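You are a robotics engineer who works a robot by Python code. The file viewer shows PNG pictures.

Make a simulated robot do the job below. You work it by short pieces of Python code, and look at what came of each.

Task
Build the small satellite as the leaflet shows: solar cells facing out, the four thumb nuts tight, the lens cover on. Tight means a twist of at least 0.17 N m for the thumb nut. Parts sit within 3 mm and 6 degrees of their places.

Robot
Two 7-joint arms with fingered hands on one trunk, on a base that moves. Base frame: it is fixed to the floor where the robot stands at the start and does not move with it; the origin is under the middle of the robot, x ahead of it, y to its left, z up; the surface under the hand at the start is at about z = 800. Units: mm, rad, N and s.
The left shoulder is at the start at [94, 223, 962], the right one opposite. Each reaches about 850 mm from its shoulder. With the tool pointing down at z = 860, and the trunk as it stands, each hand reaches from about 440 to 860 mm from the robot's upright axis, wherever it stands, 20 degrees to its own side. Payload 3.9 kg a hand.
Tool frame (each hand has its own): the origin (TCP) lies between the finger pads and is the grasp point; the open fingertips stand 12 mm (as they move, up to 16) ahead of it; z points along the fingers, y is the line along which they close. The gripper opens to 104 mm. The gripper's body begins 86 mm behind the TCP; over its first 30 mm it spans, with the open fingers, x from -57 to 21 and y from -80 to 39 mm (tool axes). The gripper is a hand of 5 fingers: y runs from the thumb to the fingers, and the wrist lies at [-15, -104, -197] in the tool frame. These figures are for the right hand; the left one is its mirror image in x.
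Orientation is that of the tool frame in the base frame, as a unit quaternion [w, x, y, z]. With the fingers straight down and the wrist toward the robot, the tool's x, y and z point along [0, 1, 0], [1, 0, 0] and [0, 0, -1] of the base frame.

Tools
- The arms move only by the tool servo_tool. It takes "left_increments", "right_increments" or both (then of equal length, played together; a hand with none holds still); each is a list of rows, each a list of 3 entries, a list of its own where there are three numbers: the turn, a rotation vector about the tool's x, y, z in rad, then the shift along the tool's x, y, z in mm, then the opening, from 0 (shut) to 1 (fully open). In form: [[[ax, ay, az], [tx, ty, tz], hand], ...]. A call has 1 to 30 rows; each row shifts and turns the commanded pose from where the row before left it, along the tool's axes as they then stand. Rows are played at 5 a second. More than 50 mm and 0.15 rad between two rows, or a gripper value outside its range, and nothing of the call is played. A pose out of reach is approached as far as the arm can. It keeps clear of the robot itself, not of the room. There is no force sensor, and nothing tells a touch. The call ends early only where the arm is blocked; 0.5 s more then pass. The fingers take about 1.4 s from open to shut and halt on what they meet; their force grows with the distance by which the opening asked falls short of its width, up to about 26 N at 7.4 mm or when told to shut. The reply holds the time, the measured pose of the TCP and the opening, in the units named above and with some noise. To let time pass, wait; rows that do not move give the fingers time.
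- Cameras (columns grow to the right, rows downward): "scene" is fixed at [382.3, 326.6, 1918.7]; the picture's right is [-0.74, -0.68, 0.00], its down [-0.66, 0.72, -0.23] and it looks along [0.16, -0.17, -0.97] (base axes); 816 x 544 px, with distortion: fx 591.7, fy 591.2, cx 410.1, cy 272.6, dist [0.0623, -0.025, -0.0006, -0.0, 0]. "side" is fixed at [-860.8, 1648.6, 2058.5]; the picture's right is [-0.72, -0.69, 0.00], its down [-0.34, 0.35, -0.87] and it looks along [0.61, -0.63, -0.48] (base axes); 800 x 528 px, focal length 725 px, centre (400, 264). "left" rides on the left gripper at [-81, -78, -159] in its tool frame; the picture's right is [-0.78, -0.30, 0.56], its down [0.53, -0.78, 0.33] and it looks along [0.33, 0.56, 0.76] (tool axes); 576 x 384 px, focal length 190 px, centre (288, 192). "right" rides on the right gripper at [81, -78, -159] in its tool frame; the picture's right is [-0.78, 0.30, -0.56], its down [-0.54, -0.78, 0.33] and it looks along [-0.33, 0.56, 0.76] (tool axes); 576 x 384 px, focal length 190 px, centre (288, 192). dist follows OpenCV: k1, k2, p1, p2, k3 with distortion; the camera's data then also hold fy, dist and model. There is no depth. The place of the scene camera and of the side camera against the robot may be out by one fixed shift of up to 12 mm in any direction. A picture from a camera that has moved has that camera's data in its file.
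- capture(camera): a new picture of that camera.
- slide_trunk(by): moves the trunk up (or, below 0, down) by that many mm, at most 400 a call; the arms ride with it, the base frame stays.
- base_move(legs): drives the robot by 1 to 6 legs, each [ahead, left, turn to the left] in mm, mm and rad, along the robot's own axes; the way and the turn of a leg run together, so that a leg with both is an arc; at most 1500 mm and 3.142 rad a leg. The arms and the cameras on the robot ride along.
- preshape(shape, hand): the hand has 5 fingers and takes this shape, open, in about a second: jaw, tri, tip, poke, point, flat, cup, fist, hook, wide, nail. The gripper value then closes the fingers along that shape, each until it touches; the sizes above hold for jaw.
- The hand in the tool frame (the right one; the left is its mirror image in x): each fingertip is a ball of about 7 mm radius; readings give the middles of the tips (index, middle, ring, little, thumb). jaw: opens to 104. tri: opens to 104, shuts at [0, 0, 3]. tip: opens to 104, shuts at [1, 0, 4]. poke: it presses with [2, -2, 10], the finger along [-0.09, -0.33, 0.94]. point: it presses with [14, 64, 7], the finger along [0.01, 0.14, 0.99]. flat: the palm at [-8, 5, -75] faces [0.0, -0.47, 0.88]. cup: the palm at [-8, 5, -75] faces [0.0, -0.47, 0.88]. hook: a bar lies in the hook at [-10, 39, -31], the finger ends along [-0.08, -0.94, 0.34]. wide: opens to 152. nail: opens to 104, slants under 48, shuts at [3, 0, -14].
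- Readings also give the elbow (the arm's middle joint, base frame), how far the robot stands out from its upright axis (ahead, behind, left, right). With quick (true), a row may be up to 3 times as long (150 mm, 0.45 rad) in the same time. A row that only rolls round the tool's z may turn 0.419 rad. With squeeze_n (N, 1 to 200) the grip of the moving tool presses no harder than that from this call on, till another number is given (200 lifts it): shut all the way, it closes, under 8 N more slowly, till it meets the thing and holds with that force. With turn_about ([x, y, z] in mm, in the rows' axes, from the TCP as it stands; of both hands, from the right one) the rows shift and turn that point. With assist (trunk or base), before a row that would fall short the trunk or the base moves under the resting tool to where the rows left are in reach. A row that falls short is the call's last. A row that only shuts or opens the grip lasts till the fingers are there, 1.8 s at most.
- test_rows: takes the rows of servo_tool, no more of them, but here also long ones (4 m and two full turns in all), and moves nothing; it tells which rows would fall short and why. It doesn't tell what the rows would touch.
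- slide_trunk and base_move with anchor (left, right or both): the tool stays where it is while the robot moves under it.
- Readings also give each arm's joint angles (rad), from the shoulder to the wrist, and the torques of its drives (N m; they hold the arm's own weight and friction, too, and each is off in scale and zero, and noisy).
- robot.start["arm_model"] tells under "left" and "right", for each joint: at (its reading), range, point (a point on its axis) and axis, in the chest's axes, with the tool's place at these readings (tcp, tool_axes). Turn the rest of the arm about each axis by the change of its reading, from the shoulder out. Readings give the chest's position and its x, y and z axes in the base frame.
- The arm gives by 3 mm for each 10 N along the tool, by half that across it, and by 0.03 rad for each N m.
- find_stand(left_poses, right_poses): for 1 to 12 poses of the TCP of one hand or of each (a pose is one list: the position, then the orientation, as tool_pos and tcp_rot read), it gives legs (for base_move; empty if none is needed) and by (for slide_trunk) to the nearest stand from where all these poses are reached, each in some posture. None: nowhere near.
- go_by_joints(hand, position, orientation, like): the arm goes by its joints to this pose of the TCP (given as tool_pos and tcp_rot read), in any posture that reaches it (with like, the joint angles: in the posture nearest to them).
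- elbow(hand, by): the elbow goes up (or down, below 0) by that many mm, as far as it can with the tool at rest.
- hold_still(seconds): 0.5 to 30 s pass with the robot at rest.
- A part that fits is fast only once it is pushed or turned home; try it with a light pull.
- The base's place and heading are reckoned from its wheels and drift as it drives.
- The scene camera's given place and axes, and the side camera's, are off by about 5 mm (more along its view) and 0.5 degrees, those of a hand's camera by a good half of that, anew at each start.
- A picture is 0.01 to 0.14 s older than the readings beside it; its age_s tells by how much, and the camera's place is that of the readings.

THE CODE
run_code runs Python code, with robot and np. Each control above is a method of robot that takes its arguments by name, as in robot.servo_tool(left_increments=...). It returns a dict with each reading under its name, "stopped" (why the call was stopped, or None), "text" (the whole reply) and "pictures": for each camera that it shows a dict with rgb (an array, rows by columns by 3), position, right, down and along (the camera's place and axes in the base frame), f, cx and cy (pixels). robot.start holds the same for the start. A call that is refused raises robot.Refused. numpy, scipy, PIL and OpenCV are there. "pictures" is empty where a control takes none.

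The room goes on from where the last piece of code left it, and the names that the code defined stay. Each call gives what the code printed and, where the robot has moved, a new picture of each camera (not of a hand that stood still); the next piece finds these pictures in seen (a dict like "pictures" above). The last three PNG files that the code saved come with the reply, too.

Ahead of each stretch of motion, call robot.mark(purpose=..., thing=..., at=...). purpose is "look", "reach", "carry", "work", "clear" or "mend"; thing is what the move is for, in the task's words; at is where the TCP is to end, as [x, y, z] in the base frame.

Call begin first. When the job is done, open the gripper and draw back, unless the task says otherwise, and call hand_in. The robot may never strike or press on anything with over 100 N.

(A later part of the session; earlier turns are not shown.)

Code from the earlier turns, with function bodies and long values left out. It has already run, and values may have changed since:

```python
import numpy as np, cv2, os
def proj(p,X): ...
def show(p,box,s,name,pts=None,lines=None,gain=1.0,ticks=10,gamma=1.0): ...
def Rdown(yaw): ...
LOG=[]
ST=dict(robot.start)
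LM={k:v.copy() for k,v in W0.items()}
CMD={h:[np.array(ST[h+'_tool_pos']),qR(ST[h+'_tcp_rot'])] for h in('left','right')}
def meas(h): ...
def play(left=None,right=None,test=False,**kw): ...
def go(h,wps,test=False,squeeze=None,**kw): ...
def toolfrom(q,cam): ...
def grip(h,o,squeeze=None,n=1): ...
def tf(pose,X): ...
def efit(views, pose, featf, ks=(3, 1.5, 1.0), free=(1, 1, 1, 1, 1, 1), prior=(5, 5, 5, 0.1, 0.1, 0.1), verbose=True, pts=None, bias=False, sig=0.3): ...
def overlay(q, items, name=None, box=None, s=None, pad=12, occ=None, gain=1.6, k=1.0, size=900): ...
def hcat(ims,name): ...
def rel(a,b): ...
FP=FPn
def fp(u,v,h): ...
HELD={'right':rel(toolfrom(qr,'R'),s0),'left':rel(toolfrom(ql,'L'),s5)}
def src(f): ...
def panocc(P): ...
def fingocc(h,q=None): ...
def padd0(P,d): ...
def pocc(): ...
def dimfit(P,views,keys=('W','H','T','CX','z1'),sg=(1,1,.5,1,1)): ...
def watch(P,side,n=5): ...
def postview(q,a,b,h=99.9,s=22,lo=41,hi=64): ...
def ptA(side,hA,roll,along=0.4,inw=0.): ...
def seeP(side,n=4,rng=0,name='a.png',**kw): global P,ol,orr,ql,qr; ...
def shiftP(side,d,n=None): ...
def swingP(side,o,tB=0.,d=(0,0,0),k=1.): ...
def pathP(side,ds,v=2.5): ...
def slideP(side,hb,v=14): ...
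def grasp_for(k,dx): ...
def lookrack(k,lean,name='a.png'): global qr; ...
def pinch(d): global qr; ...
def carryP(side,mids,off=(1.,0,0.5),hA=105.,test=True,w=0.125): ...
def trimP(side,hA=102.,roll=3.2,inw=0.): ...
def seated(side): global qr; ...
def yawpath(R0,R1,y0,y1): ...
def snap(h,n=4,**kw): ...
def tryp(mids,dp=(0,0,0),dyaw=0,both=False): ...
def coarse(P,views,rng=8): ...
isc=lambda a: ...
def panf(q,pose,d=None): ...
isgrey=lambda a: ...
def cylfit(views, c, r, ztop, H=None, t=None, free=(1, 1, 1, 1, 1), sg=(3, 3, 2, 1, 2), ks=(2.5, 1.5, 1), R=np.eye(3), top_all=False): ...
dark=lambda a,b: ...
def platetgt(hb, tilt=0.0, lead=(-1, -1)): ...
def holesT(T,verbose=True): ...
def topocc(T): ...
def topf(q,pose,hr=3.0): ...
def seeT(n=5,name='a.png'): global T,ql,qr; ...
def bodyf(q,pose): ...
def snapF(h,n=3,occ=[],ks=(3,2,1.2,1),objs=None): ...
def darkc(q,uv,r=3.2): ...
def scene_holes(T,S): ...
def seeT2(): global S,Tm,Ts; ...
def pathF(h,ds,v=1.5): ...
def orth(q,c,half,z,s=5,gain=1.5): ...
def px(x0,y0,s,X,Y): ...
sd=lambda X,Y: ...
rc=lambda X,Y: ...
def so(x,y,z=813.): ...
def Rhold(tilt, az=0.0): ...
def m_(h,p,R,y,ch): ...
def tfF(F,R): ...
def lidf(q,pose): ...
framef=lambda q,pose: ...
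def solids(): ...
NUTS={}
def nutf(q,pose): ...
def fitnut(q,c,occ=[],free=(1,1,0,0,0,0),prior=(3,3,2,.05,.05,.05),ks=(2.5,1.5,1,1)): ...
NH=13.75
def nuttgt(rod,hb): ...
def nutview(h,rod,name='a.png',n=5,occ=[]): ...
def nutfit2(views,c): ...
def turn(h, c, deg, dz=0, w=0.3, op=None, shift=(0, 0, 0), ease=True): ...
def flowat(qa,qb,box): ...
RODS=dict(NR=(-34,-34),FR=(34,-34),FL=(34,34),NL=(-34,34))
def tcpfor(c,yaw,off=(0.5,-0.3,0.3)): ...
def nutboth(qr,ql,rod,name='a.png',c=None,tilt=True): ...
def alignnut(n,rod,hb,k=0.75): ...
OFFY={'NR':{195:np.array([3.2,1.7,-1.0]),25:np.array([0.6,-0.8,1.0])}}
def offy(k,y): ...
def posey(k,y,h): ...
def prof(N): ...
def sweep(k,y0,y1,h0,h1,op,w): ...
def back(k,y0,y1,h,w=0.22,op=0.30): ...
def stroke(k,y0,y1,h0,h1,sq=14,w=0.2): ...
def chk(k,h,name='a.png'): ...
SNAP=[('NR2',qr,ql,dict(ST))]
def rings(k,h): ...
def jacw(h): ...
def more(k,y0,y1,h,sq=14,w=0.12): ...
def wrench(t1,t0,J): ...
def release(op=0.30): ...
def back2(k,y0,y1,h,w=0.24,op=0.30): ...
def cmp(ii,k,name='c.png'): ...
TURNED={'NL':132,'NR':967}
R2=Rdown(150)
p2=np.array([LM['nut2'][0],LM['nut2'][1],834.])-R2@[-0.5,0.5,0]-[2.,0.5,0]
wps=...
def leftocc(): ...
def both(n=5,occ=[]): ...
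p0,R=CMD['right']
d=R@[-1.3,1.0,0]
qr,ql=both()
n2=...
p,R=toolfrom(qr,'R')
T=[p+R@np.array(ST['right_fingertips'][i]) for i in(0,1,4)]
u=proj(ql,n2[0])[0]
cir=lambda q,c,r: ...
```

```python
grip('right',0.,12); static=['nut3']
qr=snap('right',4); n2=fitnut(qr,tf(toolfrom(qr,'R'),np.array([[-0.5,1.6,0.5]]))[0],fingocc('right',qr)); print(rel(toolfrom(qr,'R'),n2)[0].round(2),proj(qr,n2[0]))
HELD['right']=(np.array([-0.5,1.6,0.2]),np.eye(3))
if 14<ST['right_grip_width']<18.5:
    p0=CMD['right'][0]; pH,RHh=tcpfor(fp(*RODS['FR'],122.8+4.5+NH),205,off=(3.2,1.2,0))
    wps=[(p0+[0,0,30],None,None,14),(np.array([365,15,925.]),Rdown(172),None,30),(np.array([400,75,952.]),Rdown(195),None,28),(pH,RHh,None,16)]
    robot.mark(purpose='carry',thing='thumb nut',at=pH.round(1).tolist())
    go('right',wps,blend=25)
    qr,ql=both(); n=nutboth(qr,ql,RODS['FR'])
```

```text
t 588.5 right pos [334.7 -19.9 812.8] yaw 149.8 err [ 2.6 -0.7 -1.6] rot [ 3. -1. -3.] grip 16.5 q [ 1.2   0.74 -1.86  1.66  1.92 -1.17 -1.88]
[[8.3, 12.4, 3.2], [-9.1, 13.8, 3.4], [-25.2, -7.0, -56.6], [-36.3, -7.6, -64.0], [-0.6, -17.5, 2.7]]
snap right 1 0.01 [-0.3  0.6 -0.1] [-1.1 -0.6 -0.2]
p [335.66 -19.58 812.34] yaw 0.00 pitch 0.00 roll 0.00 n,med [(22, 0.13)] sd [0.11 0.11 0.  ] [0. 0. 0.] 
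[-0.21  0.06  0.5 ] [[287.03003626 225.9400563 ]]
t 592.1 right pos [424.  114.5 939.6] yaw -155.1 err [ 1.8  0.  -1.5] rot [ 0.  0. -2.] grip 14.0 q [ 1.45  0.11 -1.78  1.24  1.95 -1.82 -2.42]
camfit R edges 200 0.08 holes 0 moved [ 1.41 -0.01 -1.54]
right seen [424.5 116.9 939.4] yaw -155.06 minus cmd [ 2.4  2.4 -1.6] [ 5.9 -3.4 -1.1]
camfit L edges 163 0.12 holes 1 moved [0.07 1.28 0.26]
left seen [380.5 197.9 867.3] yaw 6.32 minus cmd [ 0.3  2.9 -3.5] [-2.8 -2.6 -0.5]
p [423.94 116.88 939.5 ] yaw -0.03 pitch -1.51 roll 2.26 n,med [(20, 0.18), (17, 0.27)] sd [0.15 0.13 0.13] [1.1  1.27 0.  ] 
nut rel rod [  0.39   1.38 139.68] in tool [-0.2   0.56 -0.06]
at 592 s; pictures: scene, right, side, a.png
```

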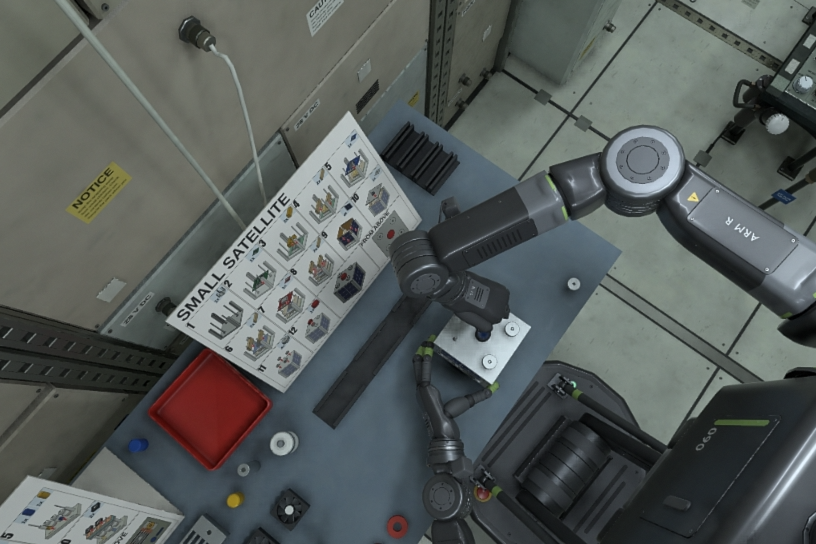

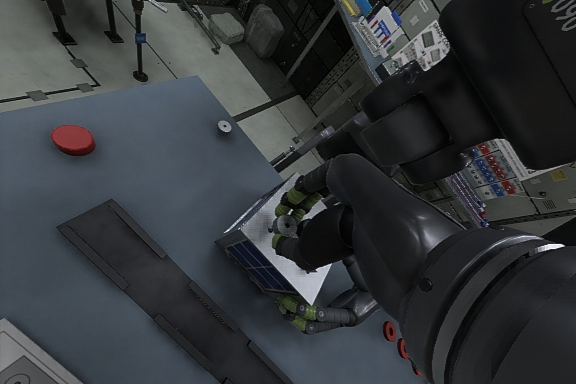

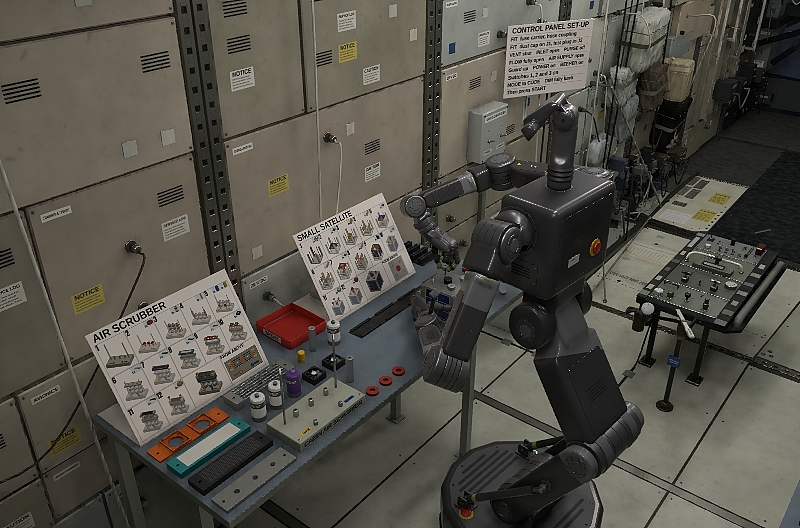

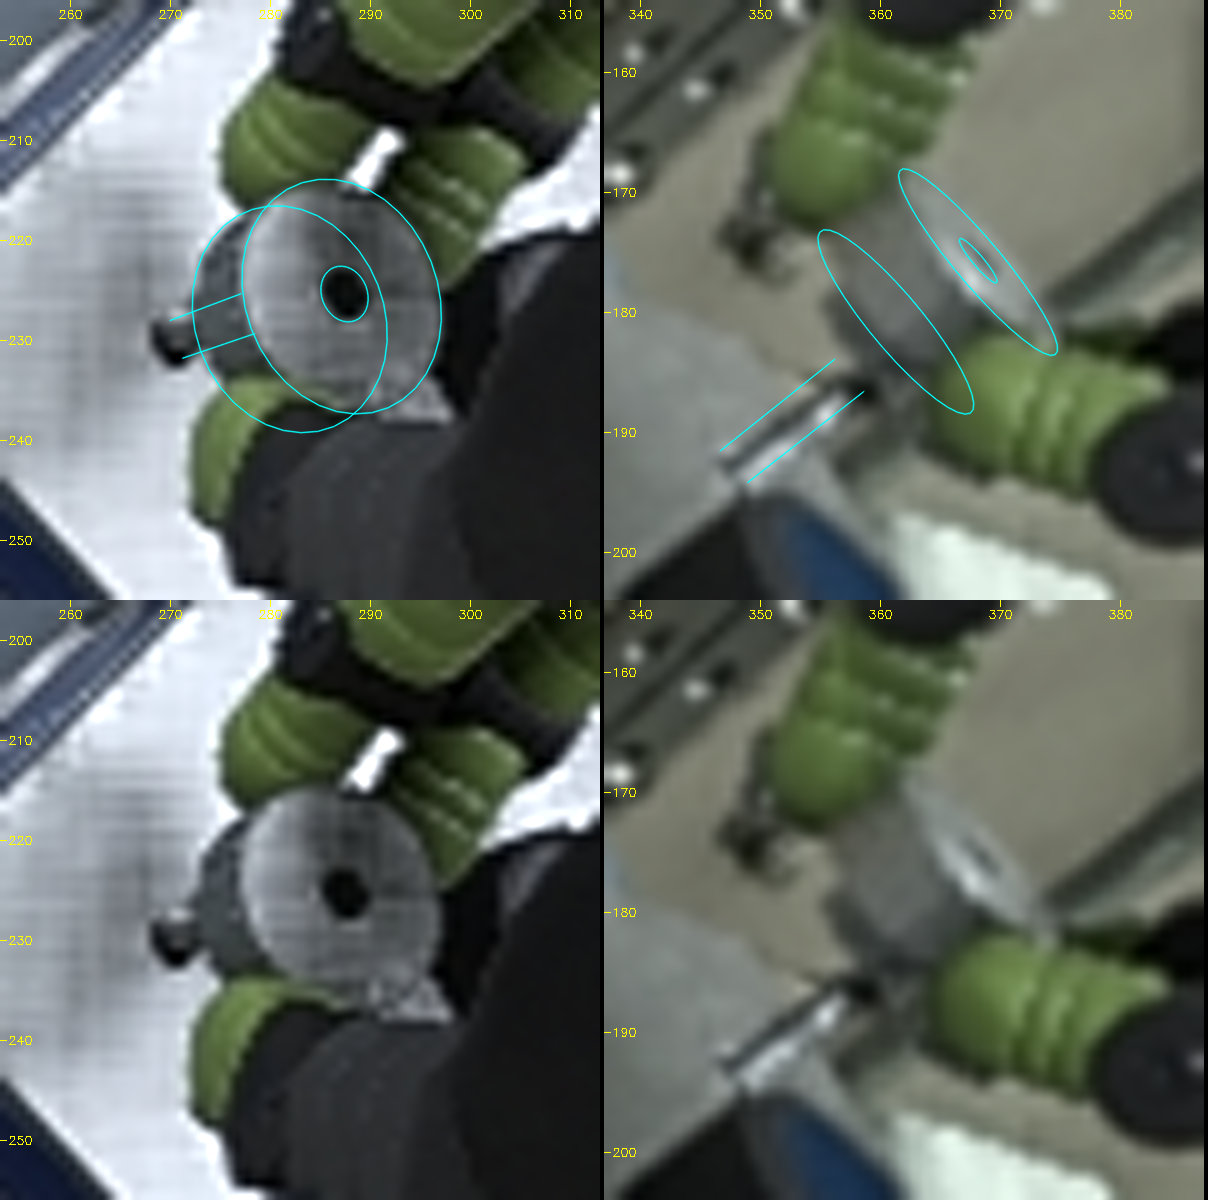

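```python
pathF('right',[(-0.8,-1.55,-0.6),(-0.8,-1.55,-7.5)],v=2.0)
qr,ql=both(); n=nutboth(qr,ql,RODS['FR']); print(ST['right_joint torques'])
```

```text
t 593.5 right pos [424.6 112.4 933.7] yaw -155.3 err [ 3.1 -0.5  0.1] rot [ 0.  0. -4.] grip 14.0 q [ 1.44  0.11 -1.8   1.24  1.94 -1.8  -2.43]
camfit R edges 203 0.09 holes 0 moved [ 0.57 -0.03  0.81]
right seen [423.3 114.7 934. ] yaw -155.06 minus cmd [1.8 1.9 0.4] [ 4.8 -2.2 -1. ]
camfit L edges 161 0.12 holes 0 moved [ 0.1   1.12 -0.15]
left seen [380.5 197.5 867.2] yaw 6.36 minus cmd [ 0.4  2.5 -3.6] [-5.6 -2.   0.2]
p [422.97 114.6  934.41] yaw -0.01 pitch -1.71 roll 0.92 n,med [(21, 0.13), (18, 0.26)] sd [0.14 0.12 0.13] [1.34 1.39 0.  ] 
nut rel rod [ -0.83  -0.78 134.59] in tool [-0.02  0.36 -0.45]
[13.72, -0.13, 7.74, 0.08, 0.42, -0.38, -0.01]
at 593 s; pictures: scene, right, side, a.png
```

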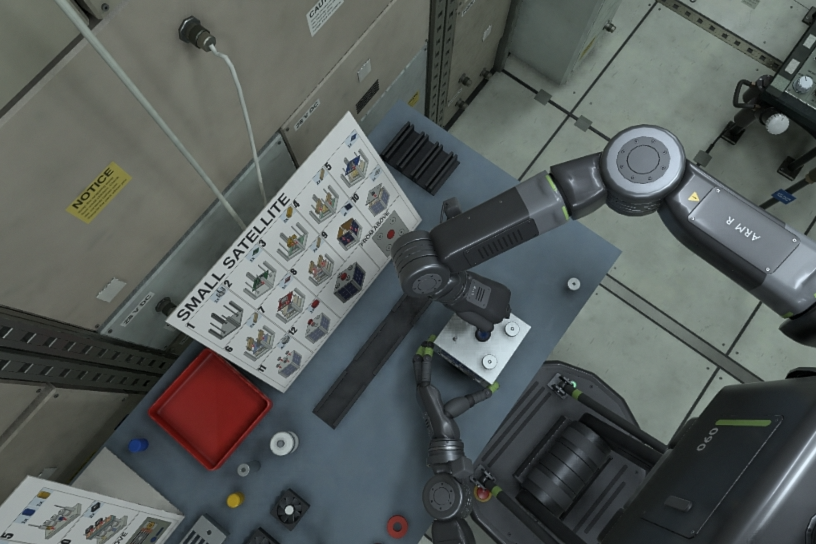

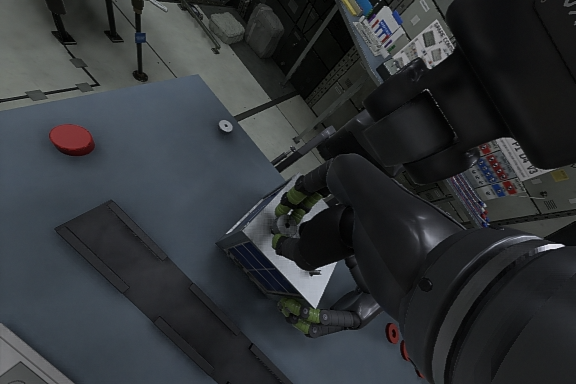

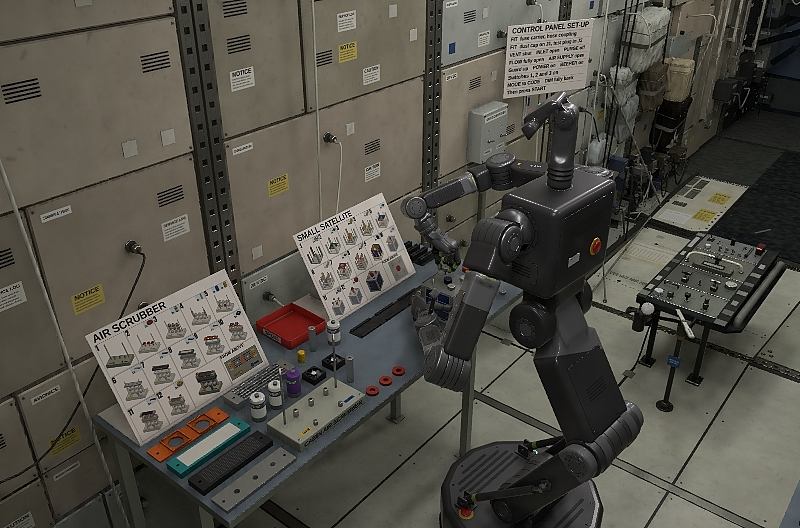

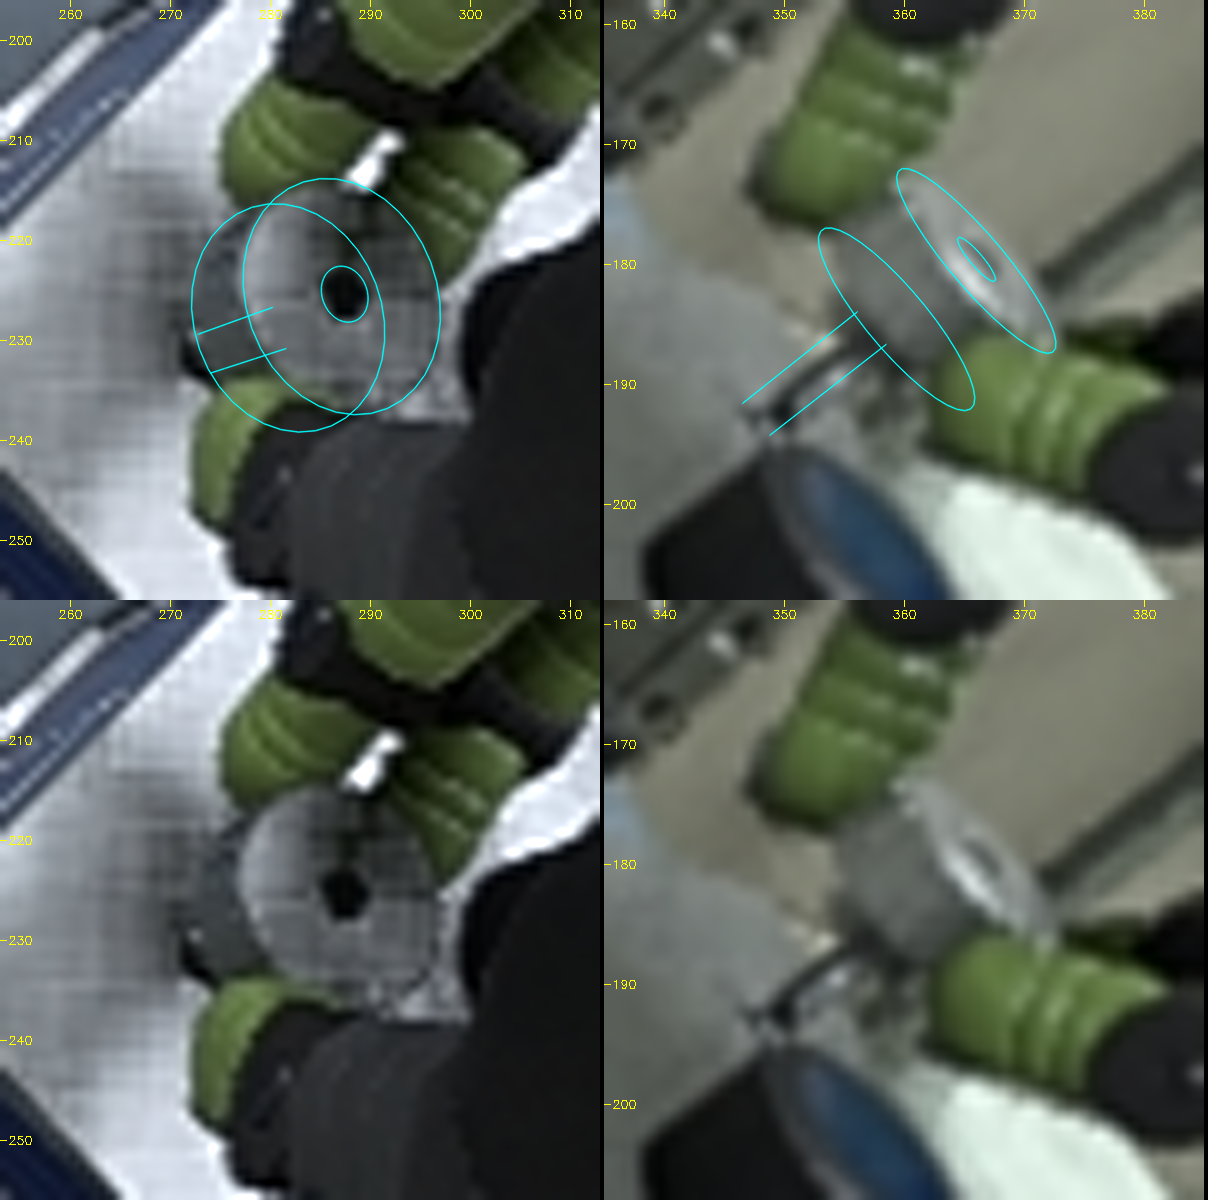

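```python
print([r['right_joint torques'] for r in LOG[-2:]])
pathF('right',[(0.35,0.45,-1.5),(0.35,0.45,-5)],v=2.0)
qr,ql=both(); n=nutboth(qr,ql,RODS['FR']); print(ST['right_joint torques'])
hn=n[0][2]-FP[0][2]
if hn<131.5:
    d=(n[0]-fp(*RODS['FR'],0))@FP[1]
    pathF('right',[(-0.5*(d[0]+.3),-0.5*d[1],124.0-hn)],v=2.0)
    qr,ql=both(); n=nutboth(qr,ql,RODS['FR'],'b.png'); print(ST['right_joint torques'])
```

```text
[[14.12, -0.04, 7.64, 0.55, 0.54, -0.45, 0.02], [13.72, -0.13, 7.74, 0.08, 0.42, -0.38, -0.01]]
t 594.7 right pos [423.7 112.2 928.3] yaw -155.3 err [ 1.9 -1.1 -0.3] rot [ 0.  0. -4.] grip 14.5 q [ 1.43  0.1  -1.8   1.22  1.94 -1.79 -2.44]
camfit R edges 205 0.1 holes 1 moved [0.41 1.28 1.05]
right seen [423.9 115.3 928.5] yaw -154.98 minus cmd [ 2.  2. -0.] [ 3.  -4.1  0.4]
camfit L edges 156 0.12 holes 0 moved [ 0.11  1.04 -0.07]
left seen [380.4 197.6 867.3] yaw 6.37 minus cmd [ 0.3  2.6 -3.6] [-4.6 -1.9  0.3]
p [423.29 115.17 929.19] yaw 0.02 pitch -1.14 roll -2.12 n,med [(22, 0.18), (22, 0.15)] sd [0.13 0.12 0.1 ] [0.98 1.27 0.  ] 
nut rel rod [ -0.44  -0.25 129.37] in tool [-0.12  0.59 -0.65]
[14.43, -1.0, 8.35, 0.17, 0.25, -0.15, -0.02]
t 596.0 right pos [422.9 111.7 922.3] yaw -155.3 err [ 1.  -1.8 -0.9] rot [-1.  3. -4.] grip 14.6 q [ 1.42  0.1  -1.8   1.22  1.93 -1.79 -2.44]
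camfit R edges 192 0.15 holes 1 moved [-0.05  0.48  1.48]
right seen [423.4 114.8 922.7] yaw -154.97 minus cmd [ 1.5  1.3 -0.5] [ 4.6 -5.3  0.6]
camfit L edges 149 0.12 holes 1 moved [-0.19  0.95  0.09]
left seen [380.5 197.9 867.3] yaw 6.58 minus cmd [ 0.4  2.9 -3.5] [-4.2 -1.   4.1]
p [423.16 114.84 923.43] yaw 0.03 pitch -1.77 roll -1.88 n,med [(21, 0.18), (20, 0.22)] sd [0.12 0.11 0.11] [1.02 1.48 0.  ] 
nut rel rod [ -0.61  -0.57 123.62] in tool [-0.18  0.19 -0.73]
[14.22, -0.88, 8.1, -0.26, 0.17, -0.3, -0.08]
at 596 s; pictures: scene, right, side, a.png, b.png
```

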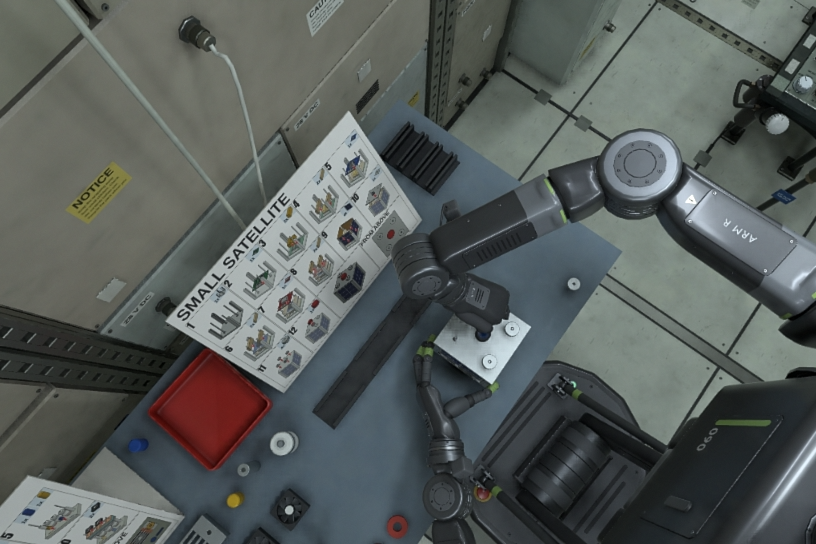

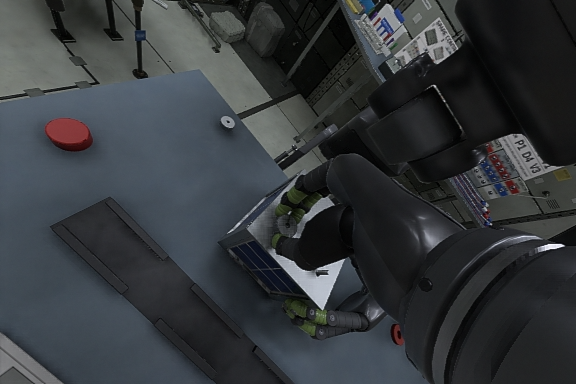

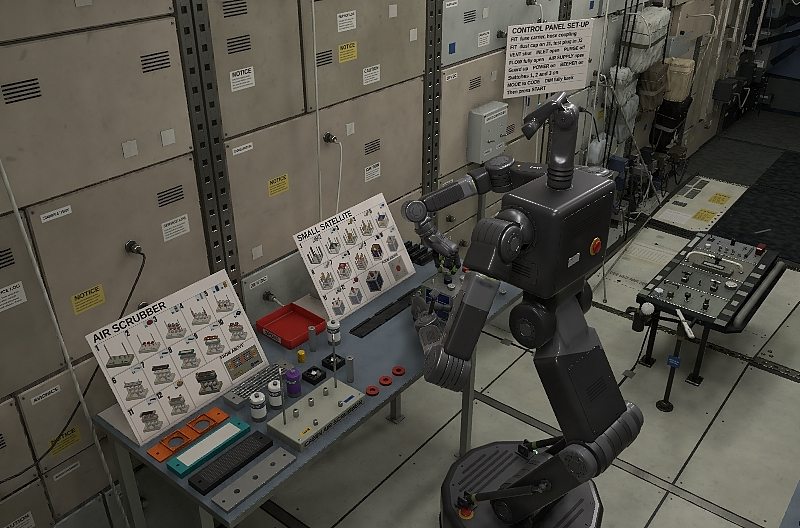

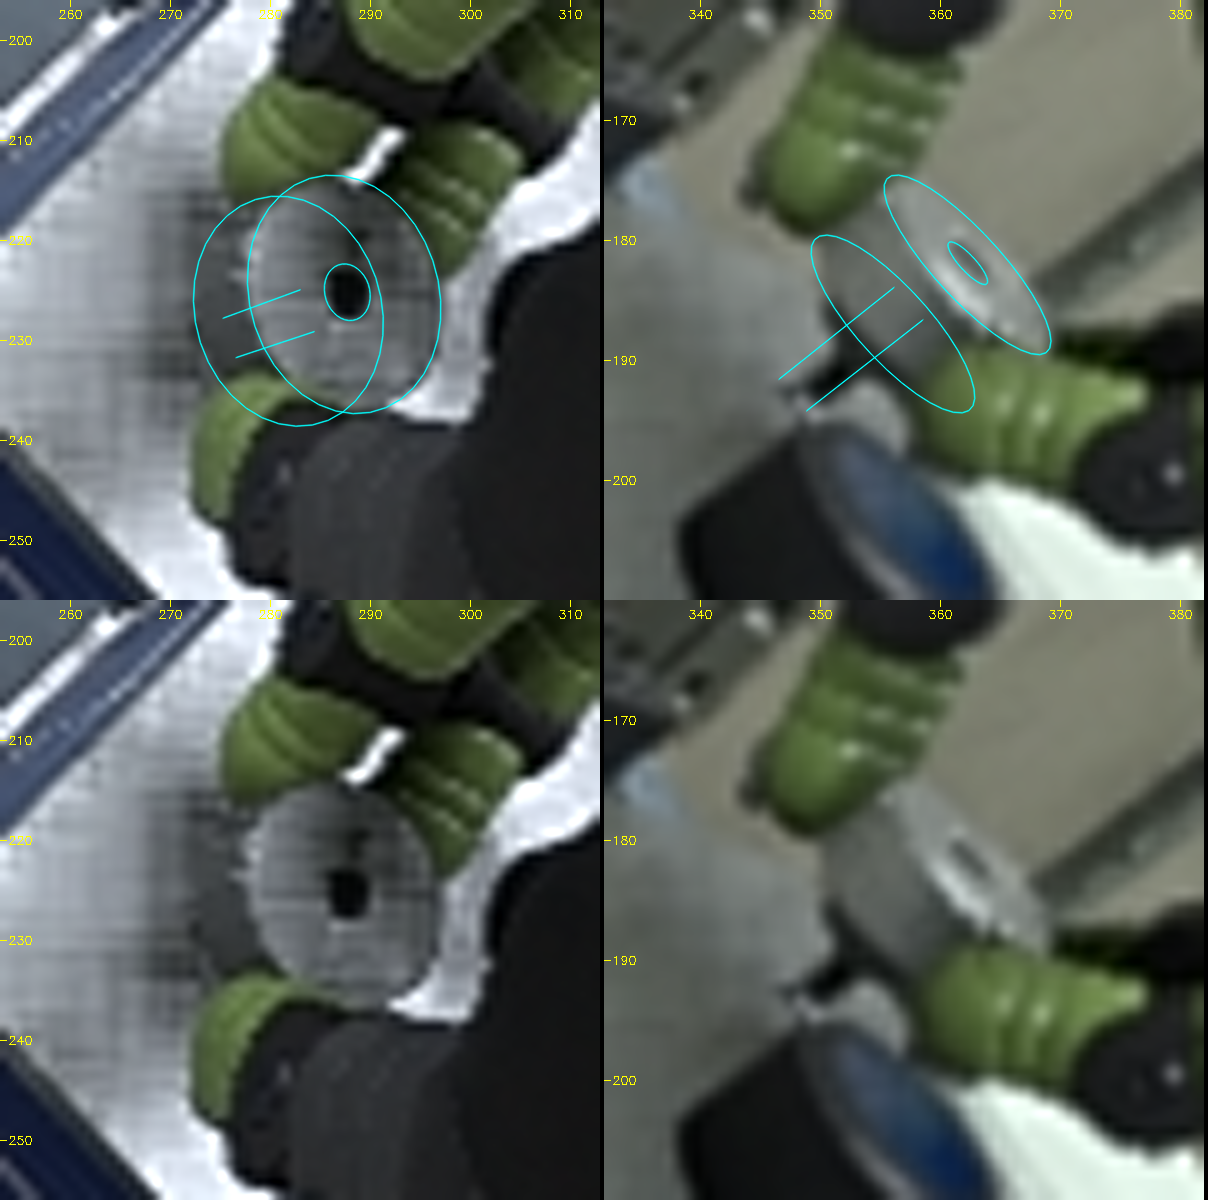

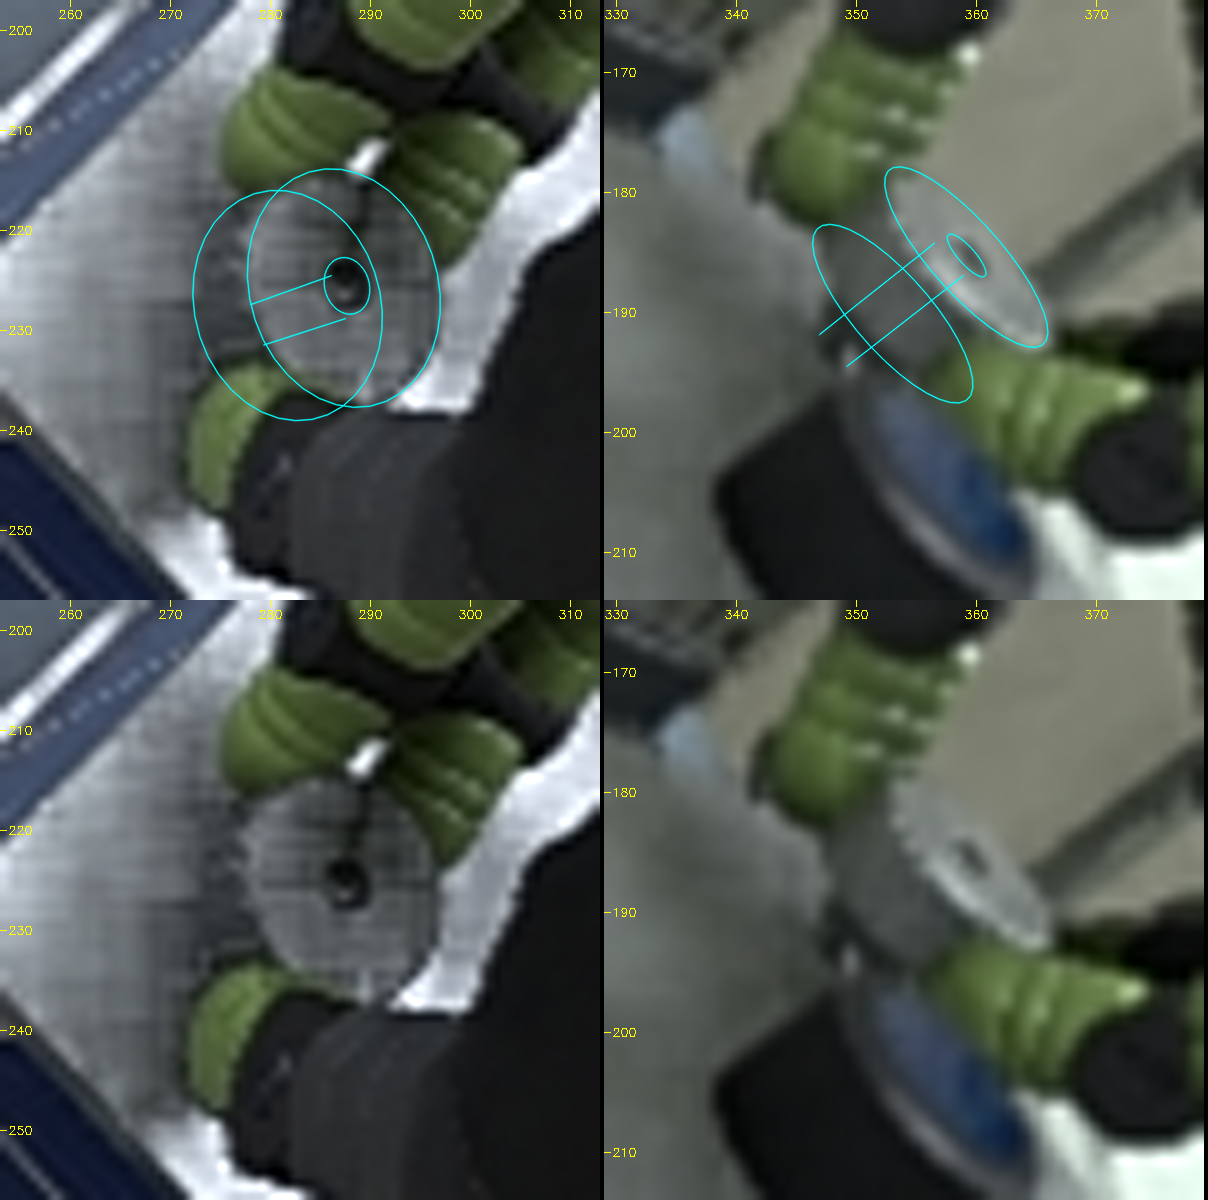

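```python
SNAP.append(('FR0',qr,ql,dict(ST)))
pathF('right',[(0.1,0.3,-2.5)],v=1.5)
qr,ql=both(); n=nutboth(qr,ql,RODS['FR']); print(ST['right_joint torques']); SNAP.append(('FR1',qr,ql,dict(ST)))
for nm,b in dict(top=(353,179,367,193),lens=(335,195,365,220),fing=(343,168,355,182)).items(): print(nm,flowat(SNAP[-2][2],ql,b))
```

```text
t 596.8 right pos [423.1 111.8 922.2] yaw -155.2 err [ 1.1 -2.   1.5] rot [ 2.  3. -4.] grip 14.5 q [ 1.42  0.1  -1.8   1.22  1.93 -1.79 -2.44]
camfit R edges 197 0.11 holes 1 moved [0.06 0.38 1.54]
right seen [423.5 114.9 922.8] yaw -155.06 minus cmd [1.6 1.1 2.1] [ 4.5 -3.  -1. ]
camfit L edges 153 0.12 holes 1 moved [-1.46  0.94  0.46]
left seen [380.3 197.7 868. ] yaw 6.49 minus cmd [ 0.1  2.7 -2.8] [-1.  -1.4  2.4]
p [423.29 114.68 923.66] yaw 0.03 pitch -2.61 roll -1.27 n,med [(22, 0.16), (20, 0.13)] sd [0.14 0.11 0.09] [0.89 1.37 0.  ] 
nut rel rod [ -0.5   -0.74 123.85] in tool [ 0.11  0.3  -0.86]
[14.81, -0.95, 8.21, -0.17, 0.07, -0.11, 0.0]
top (array([-0.69, -0.23], dtype=float32), 0.909)
lens (array([-0.68, -0.07], dtype=float32), 0.988)
fing (array([-0.7 ,  0.17], dtype=float32), 0.871)
at 597 s; pictures: scene, side, a.png
```

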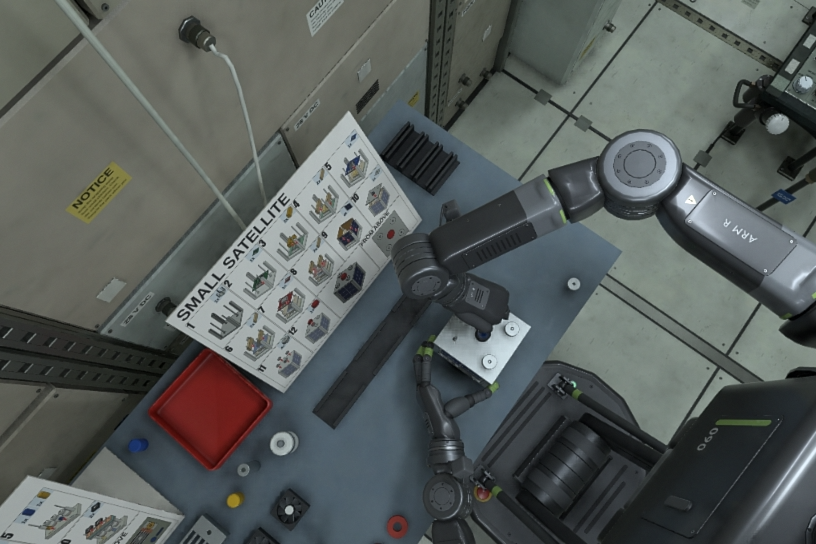

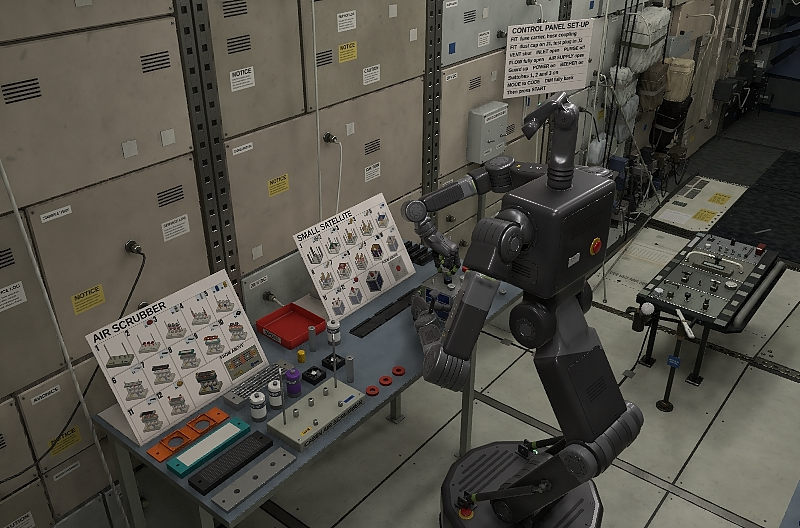

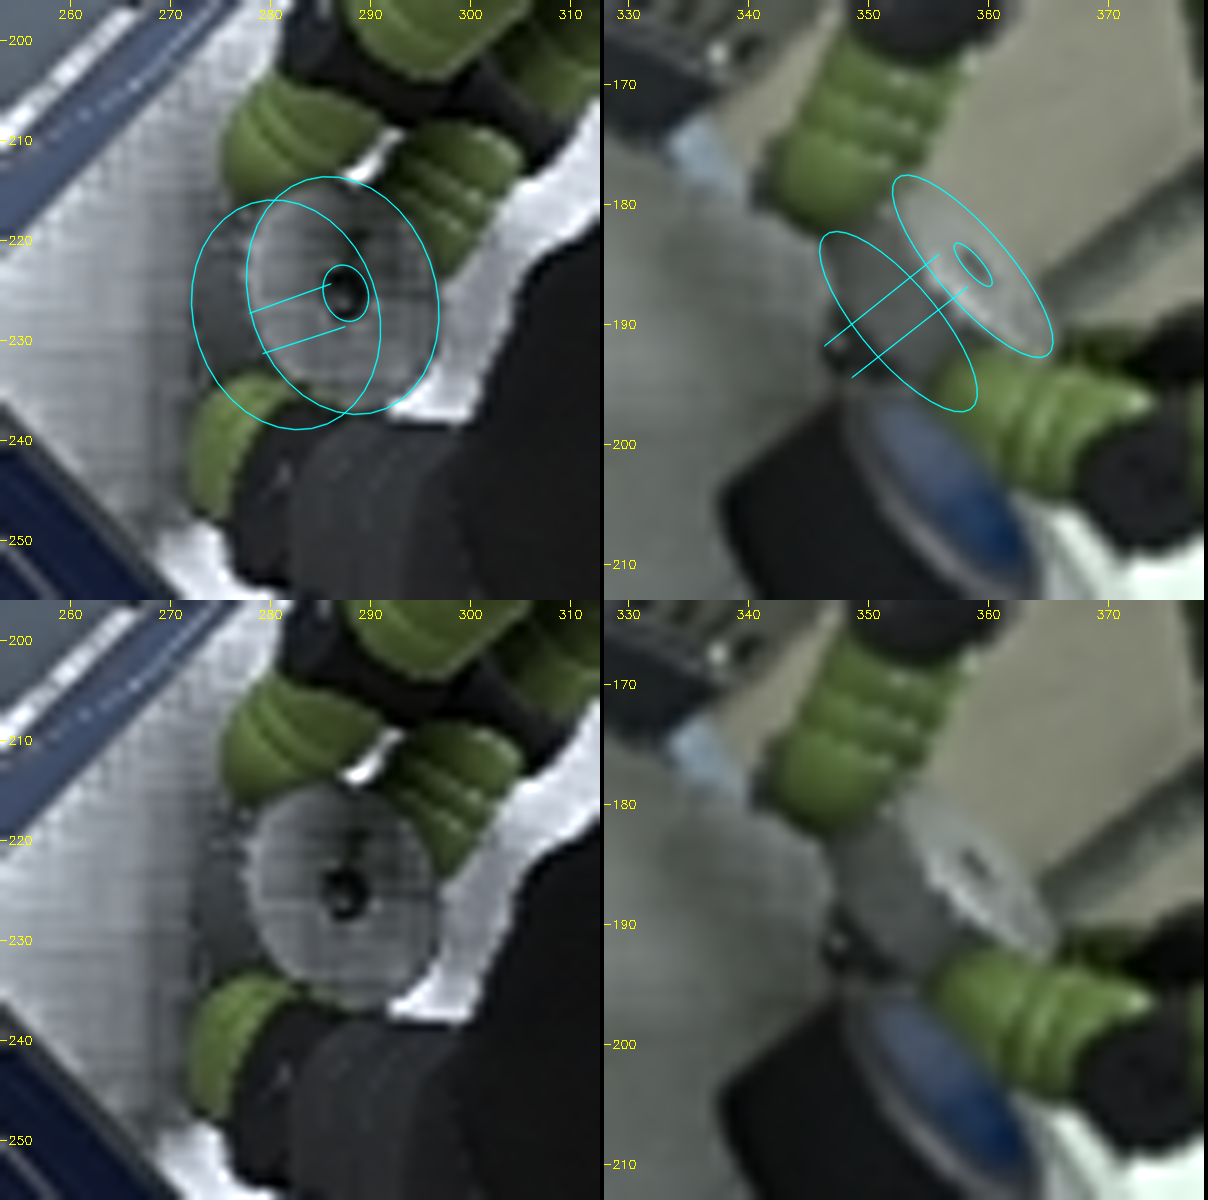

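```python
NIT=np.array([-0.2,0.7,0.])
OFFY['FR']={205:np.array([1.8,1.6,0.]),15:np.array([0.8,0.3,0.7])}
robot.mark(purpose='work',thing='thumb nut',at=fp(*RODS['FR'],122.5).round(1).tolist())
play(right=sweep('FR',205,5,122.5,122.2,0.,0.2))
TURNED['FR']=200
qr,ql,hn=chk('FR',123.4); SNAP.append(('FR2',qr,ql,dict(ST)))
```

```text
t 601.0 right pos [423.7 114.  922.2] yaw 4.8 err [ 1.5 -1.3  0.9] rot [-1. -1. -4.] grip 15.7 q [ 1.19  0.49 -1.67  2.11  0.49 -1.52  1.61]
camfit R edges 142 0.05 holes 1 moved [-3.29  1.5   1.08]
right seen [422.3 115.4 924. ] yaw 5.10 minus cmd [0.2 0.1 2.6] [-5.4 -5.5  1.8]
camfit L edges 150 0.1 holes 1 moved [-1.41  1.42  0.22]
left seen [380.1 197.7 867.9] yaw 6.44 minus cmd [-0.   2.7 -2.9] [-2.8 -1.9  1.6]
p [424.07 113.95 921.53] yaw 0.00 pitch 0.00 roll 0.00 n,med [(19, 0.12), (11, 0.26)] sd [0.17 0.17 0.2 ] [0. 0. 0.] 
nut rel rod [  0.2   -1.55 121.72] in tool [-1.61  1.57  2.43]
tq [11.09, -0.16, 9.12, 2.88, -1.05, 0.05, 0.09] [2.77, 4.54, 2.58, 5.85, 0.03, -0.39, -0.09] [[9.7, 11.9, 3.9], [-9.2, 14.5, 3.1], [-26.4, -3.9, -64.9], [-37.4, -4.8, -70.8], [-0.4, -16.8, 2.6]]
at 601 s; pictures: scene, right, side, a.png
```

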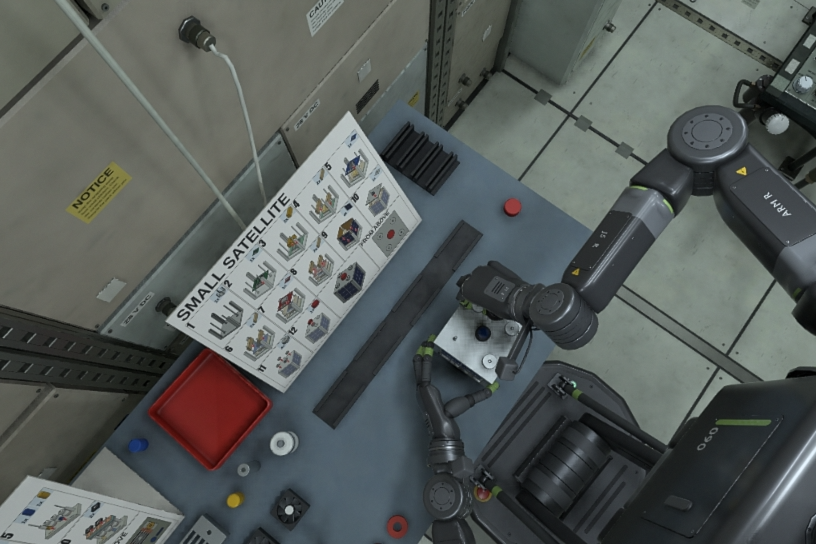

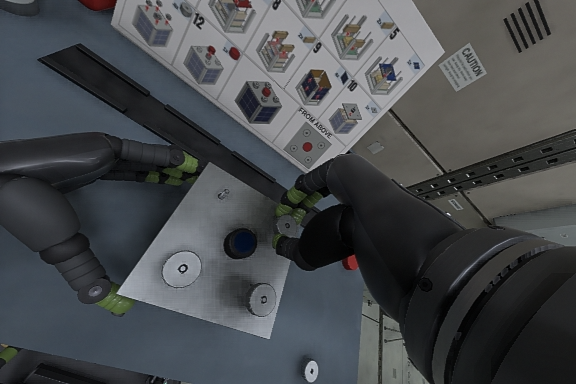

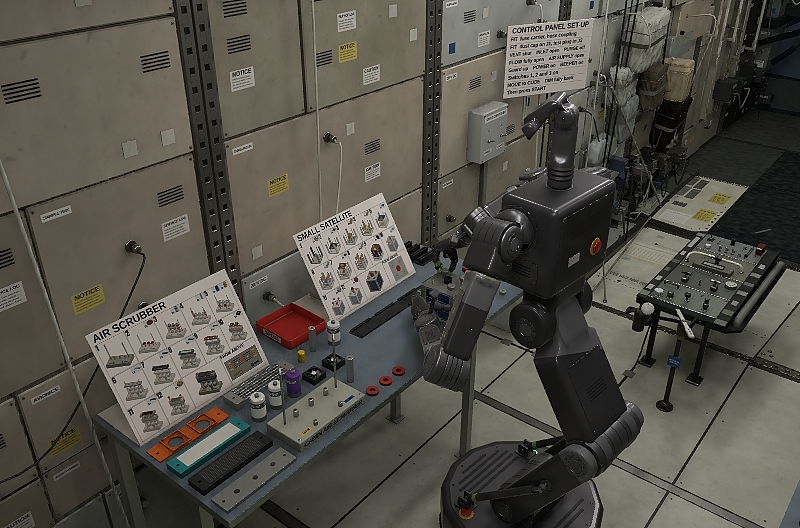

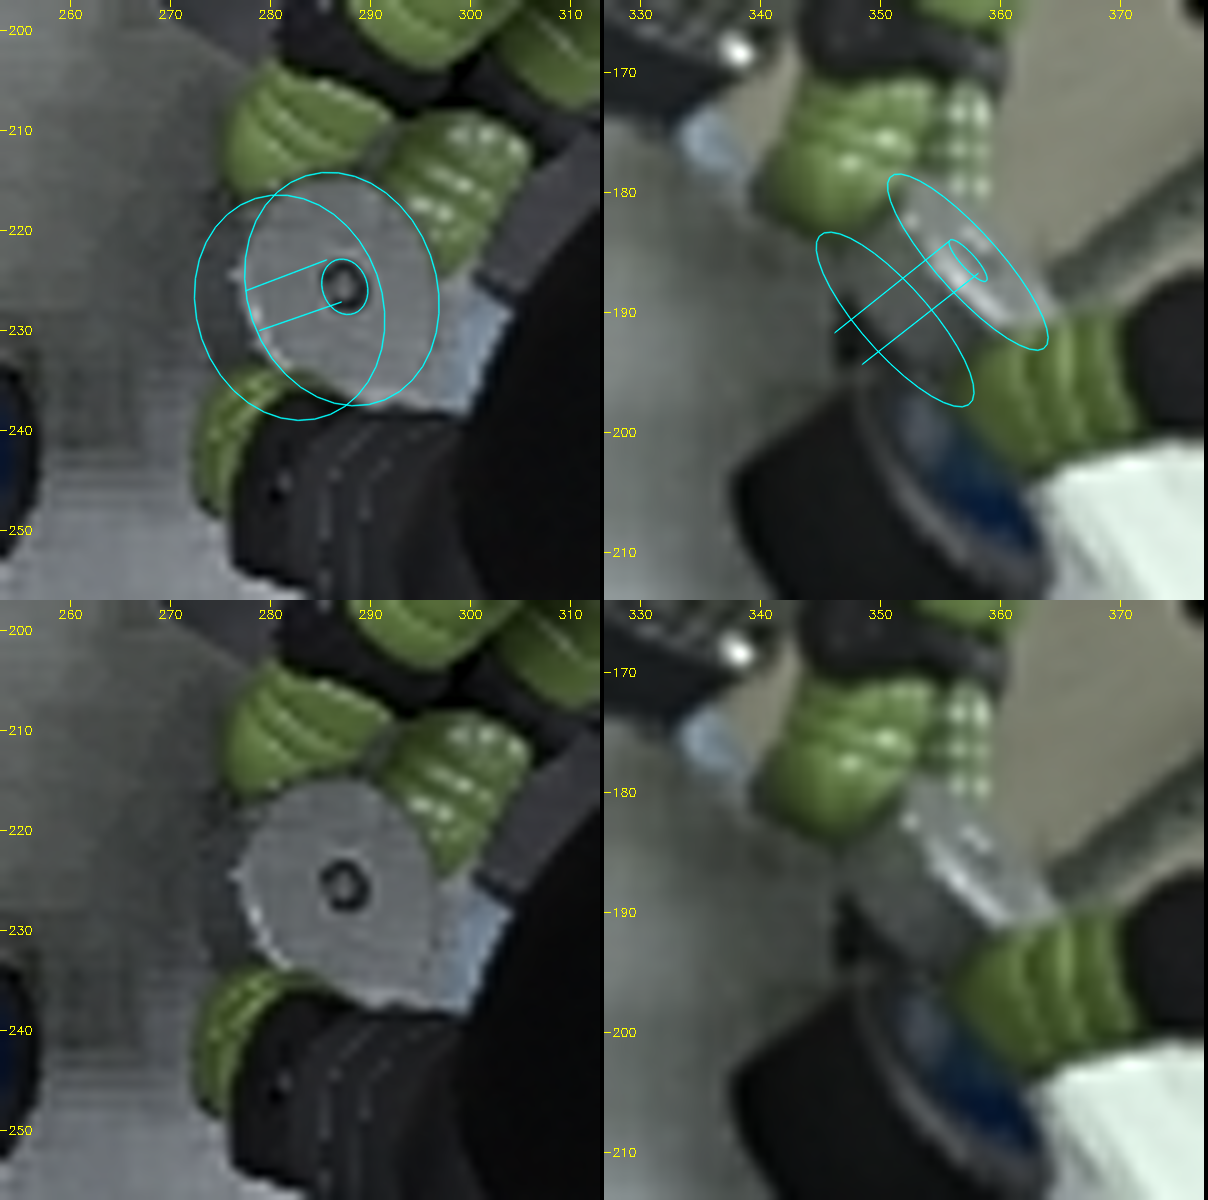

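```python
robot.mark(purpose='clear',thing='thumb nut',at=(CMD['right'][0]+[0,0,25]).round(1).tolist())
release()
NUTS['FR']=fp(*RODS['FR'],123.3)
p0=CMD['right'][0]; R2=Rdown(135); p2=np.array([LM['nut3'][0],LM['nut3'][1],834.])-R2@[-0.3,0.8,0]-[3.2,-1.5,0]
wps=[(p0+[0,0,26],None,None,12),(np.array([390,35,938.]),Rdown(52),0.35,28),(np.array([330,-52,885.]),Rdown(108),None,30),(p2,R2,None,18)]
robot.mark(purpose='reach',thing='thumb nut',at=p2.round(1).tolist())
go('right',wps,blend=20,w=0.148)
qr,ql=both()
n2=fitnut(qr,[LM['nut3'][0],LM['nut3'][1],813.5],fingocc('right',qr)); print('nut in tool',rel(toolfrom(qr,'R'),n2)[0].round(2))
overlay(qr,[(n2,nutf(qr,n2))],'a.png',pad=35,size=700);
```

```text
t 603.1 right pos [424.1 114.9 919.8] yaw 4.9 err [ 1.9 -0.4 -1.5] rot [-3. -0. -2.] grip 31.8 q [ 1.19  0.49 -1.67  2.11  0.49 -1.52  1.6 ]
[11.09, -0.16, 9.12, 2.88, -1.05, 0.05, 0.09] [10.93, -0.37, 7.98, 2.74, -0.92, 0.05, 0.06]
F [-0.2 -0.1  1.9] M [ 0.011  0.023 -0.019] cw twist 0.019 +- 0.058
t 607.4 right pos [322.5 -64.  832.1] yaw 134.9 err [ 2.5 -1.7 -1.9] rot [-5. -4. -1.] grip 36.3 q [ 1.32  0.93 -2.    1.79  2.01 -1.   -1.79]
camfit R edges 65 0.12 holes 0 moved [0.2  0.59 1.01]
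right seen [322.4 -62.9 833.6] yaw 135.06 minus cmd [ 2.4 -0.7 -0.4] [-4.6 -1.7  1. ]
camfit L edges 162 0.12 holes 0 moved [-0.73  3.36  0.23]
left seen [380.  198.1 868.2] yaw 6.37 minus cmd [-0.2  3.1 -2.7] [-0.7 -1.8  0.3]
p [321.89 -61.74 813.5 ] yaw 0.00 pitch 0.00 roll 0.00 n,med [(40, 0.18)] sd [0.1 0.1 0. ] [0. 0. 0.] 
nut in tool [-0.53  1.28 20.09]
at 607 s; pictures: scene, right, side, a.png
```

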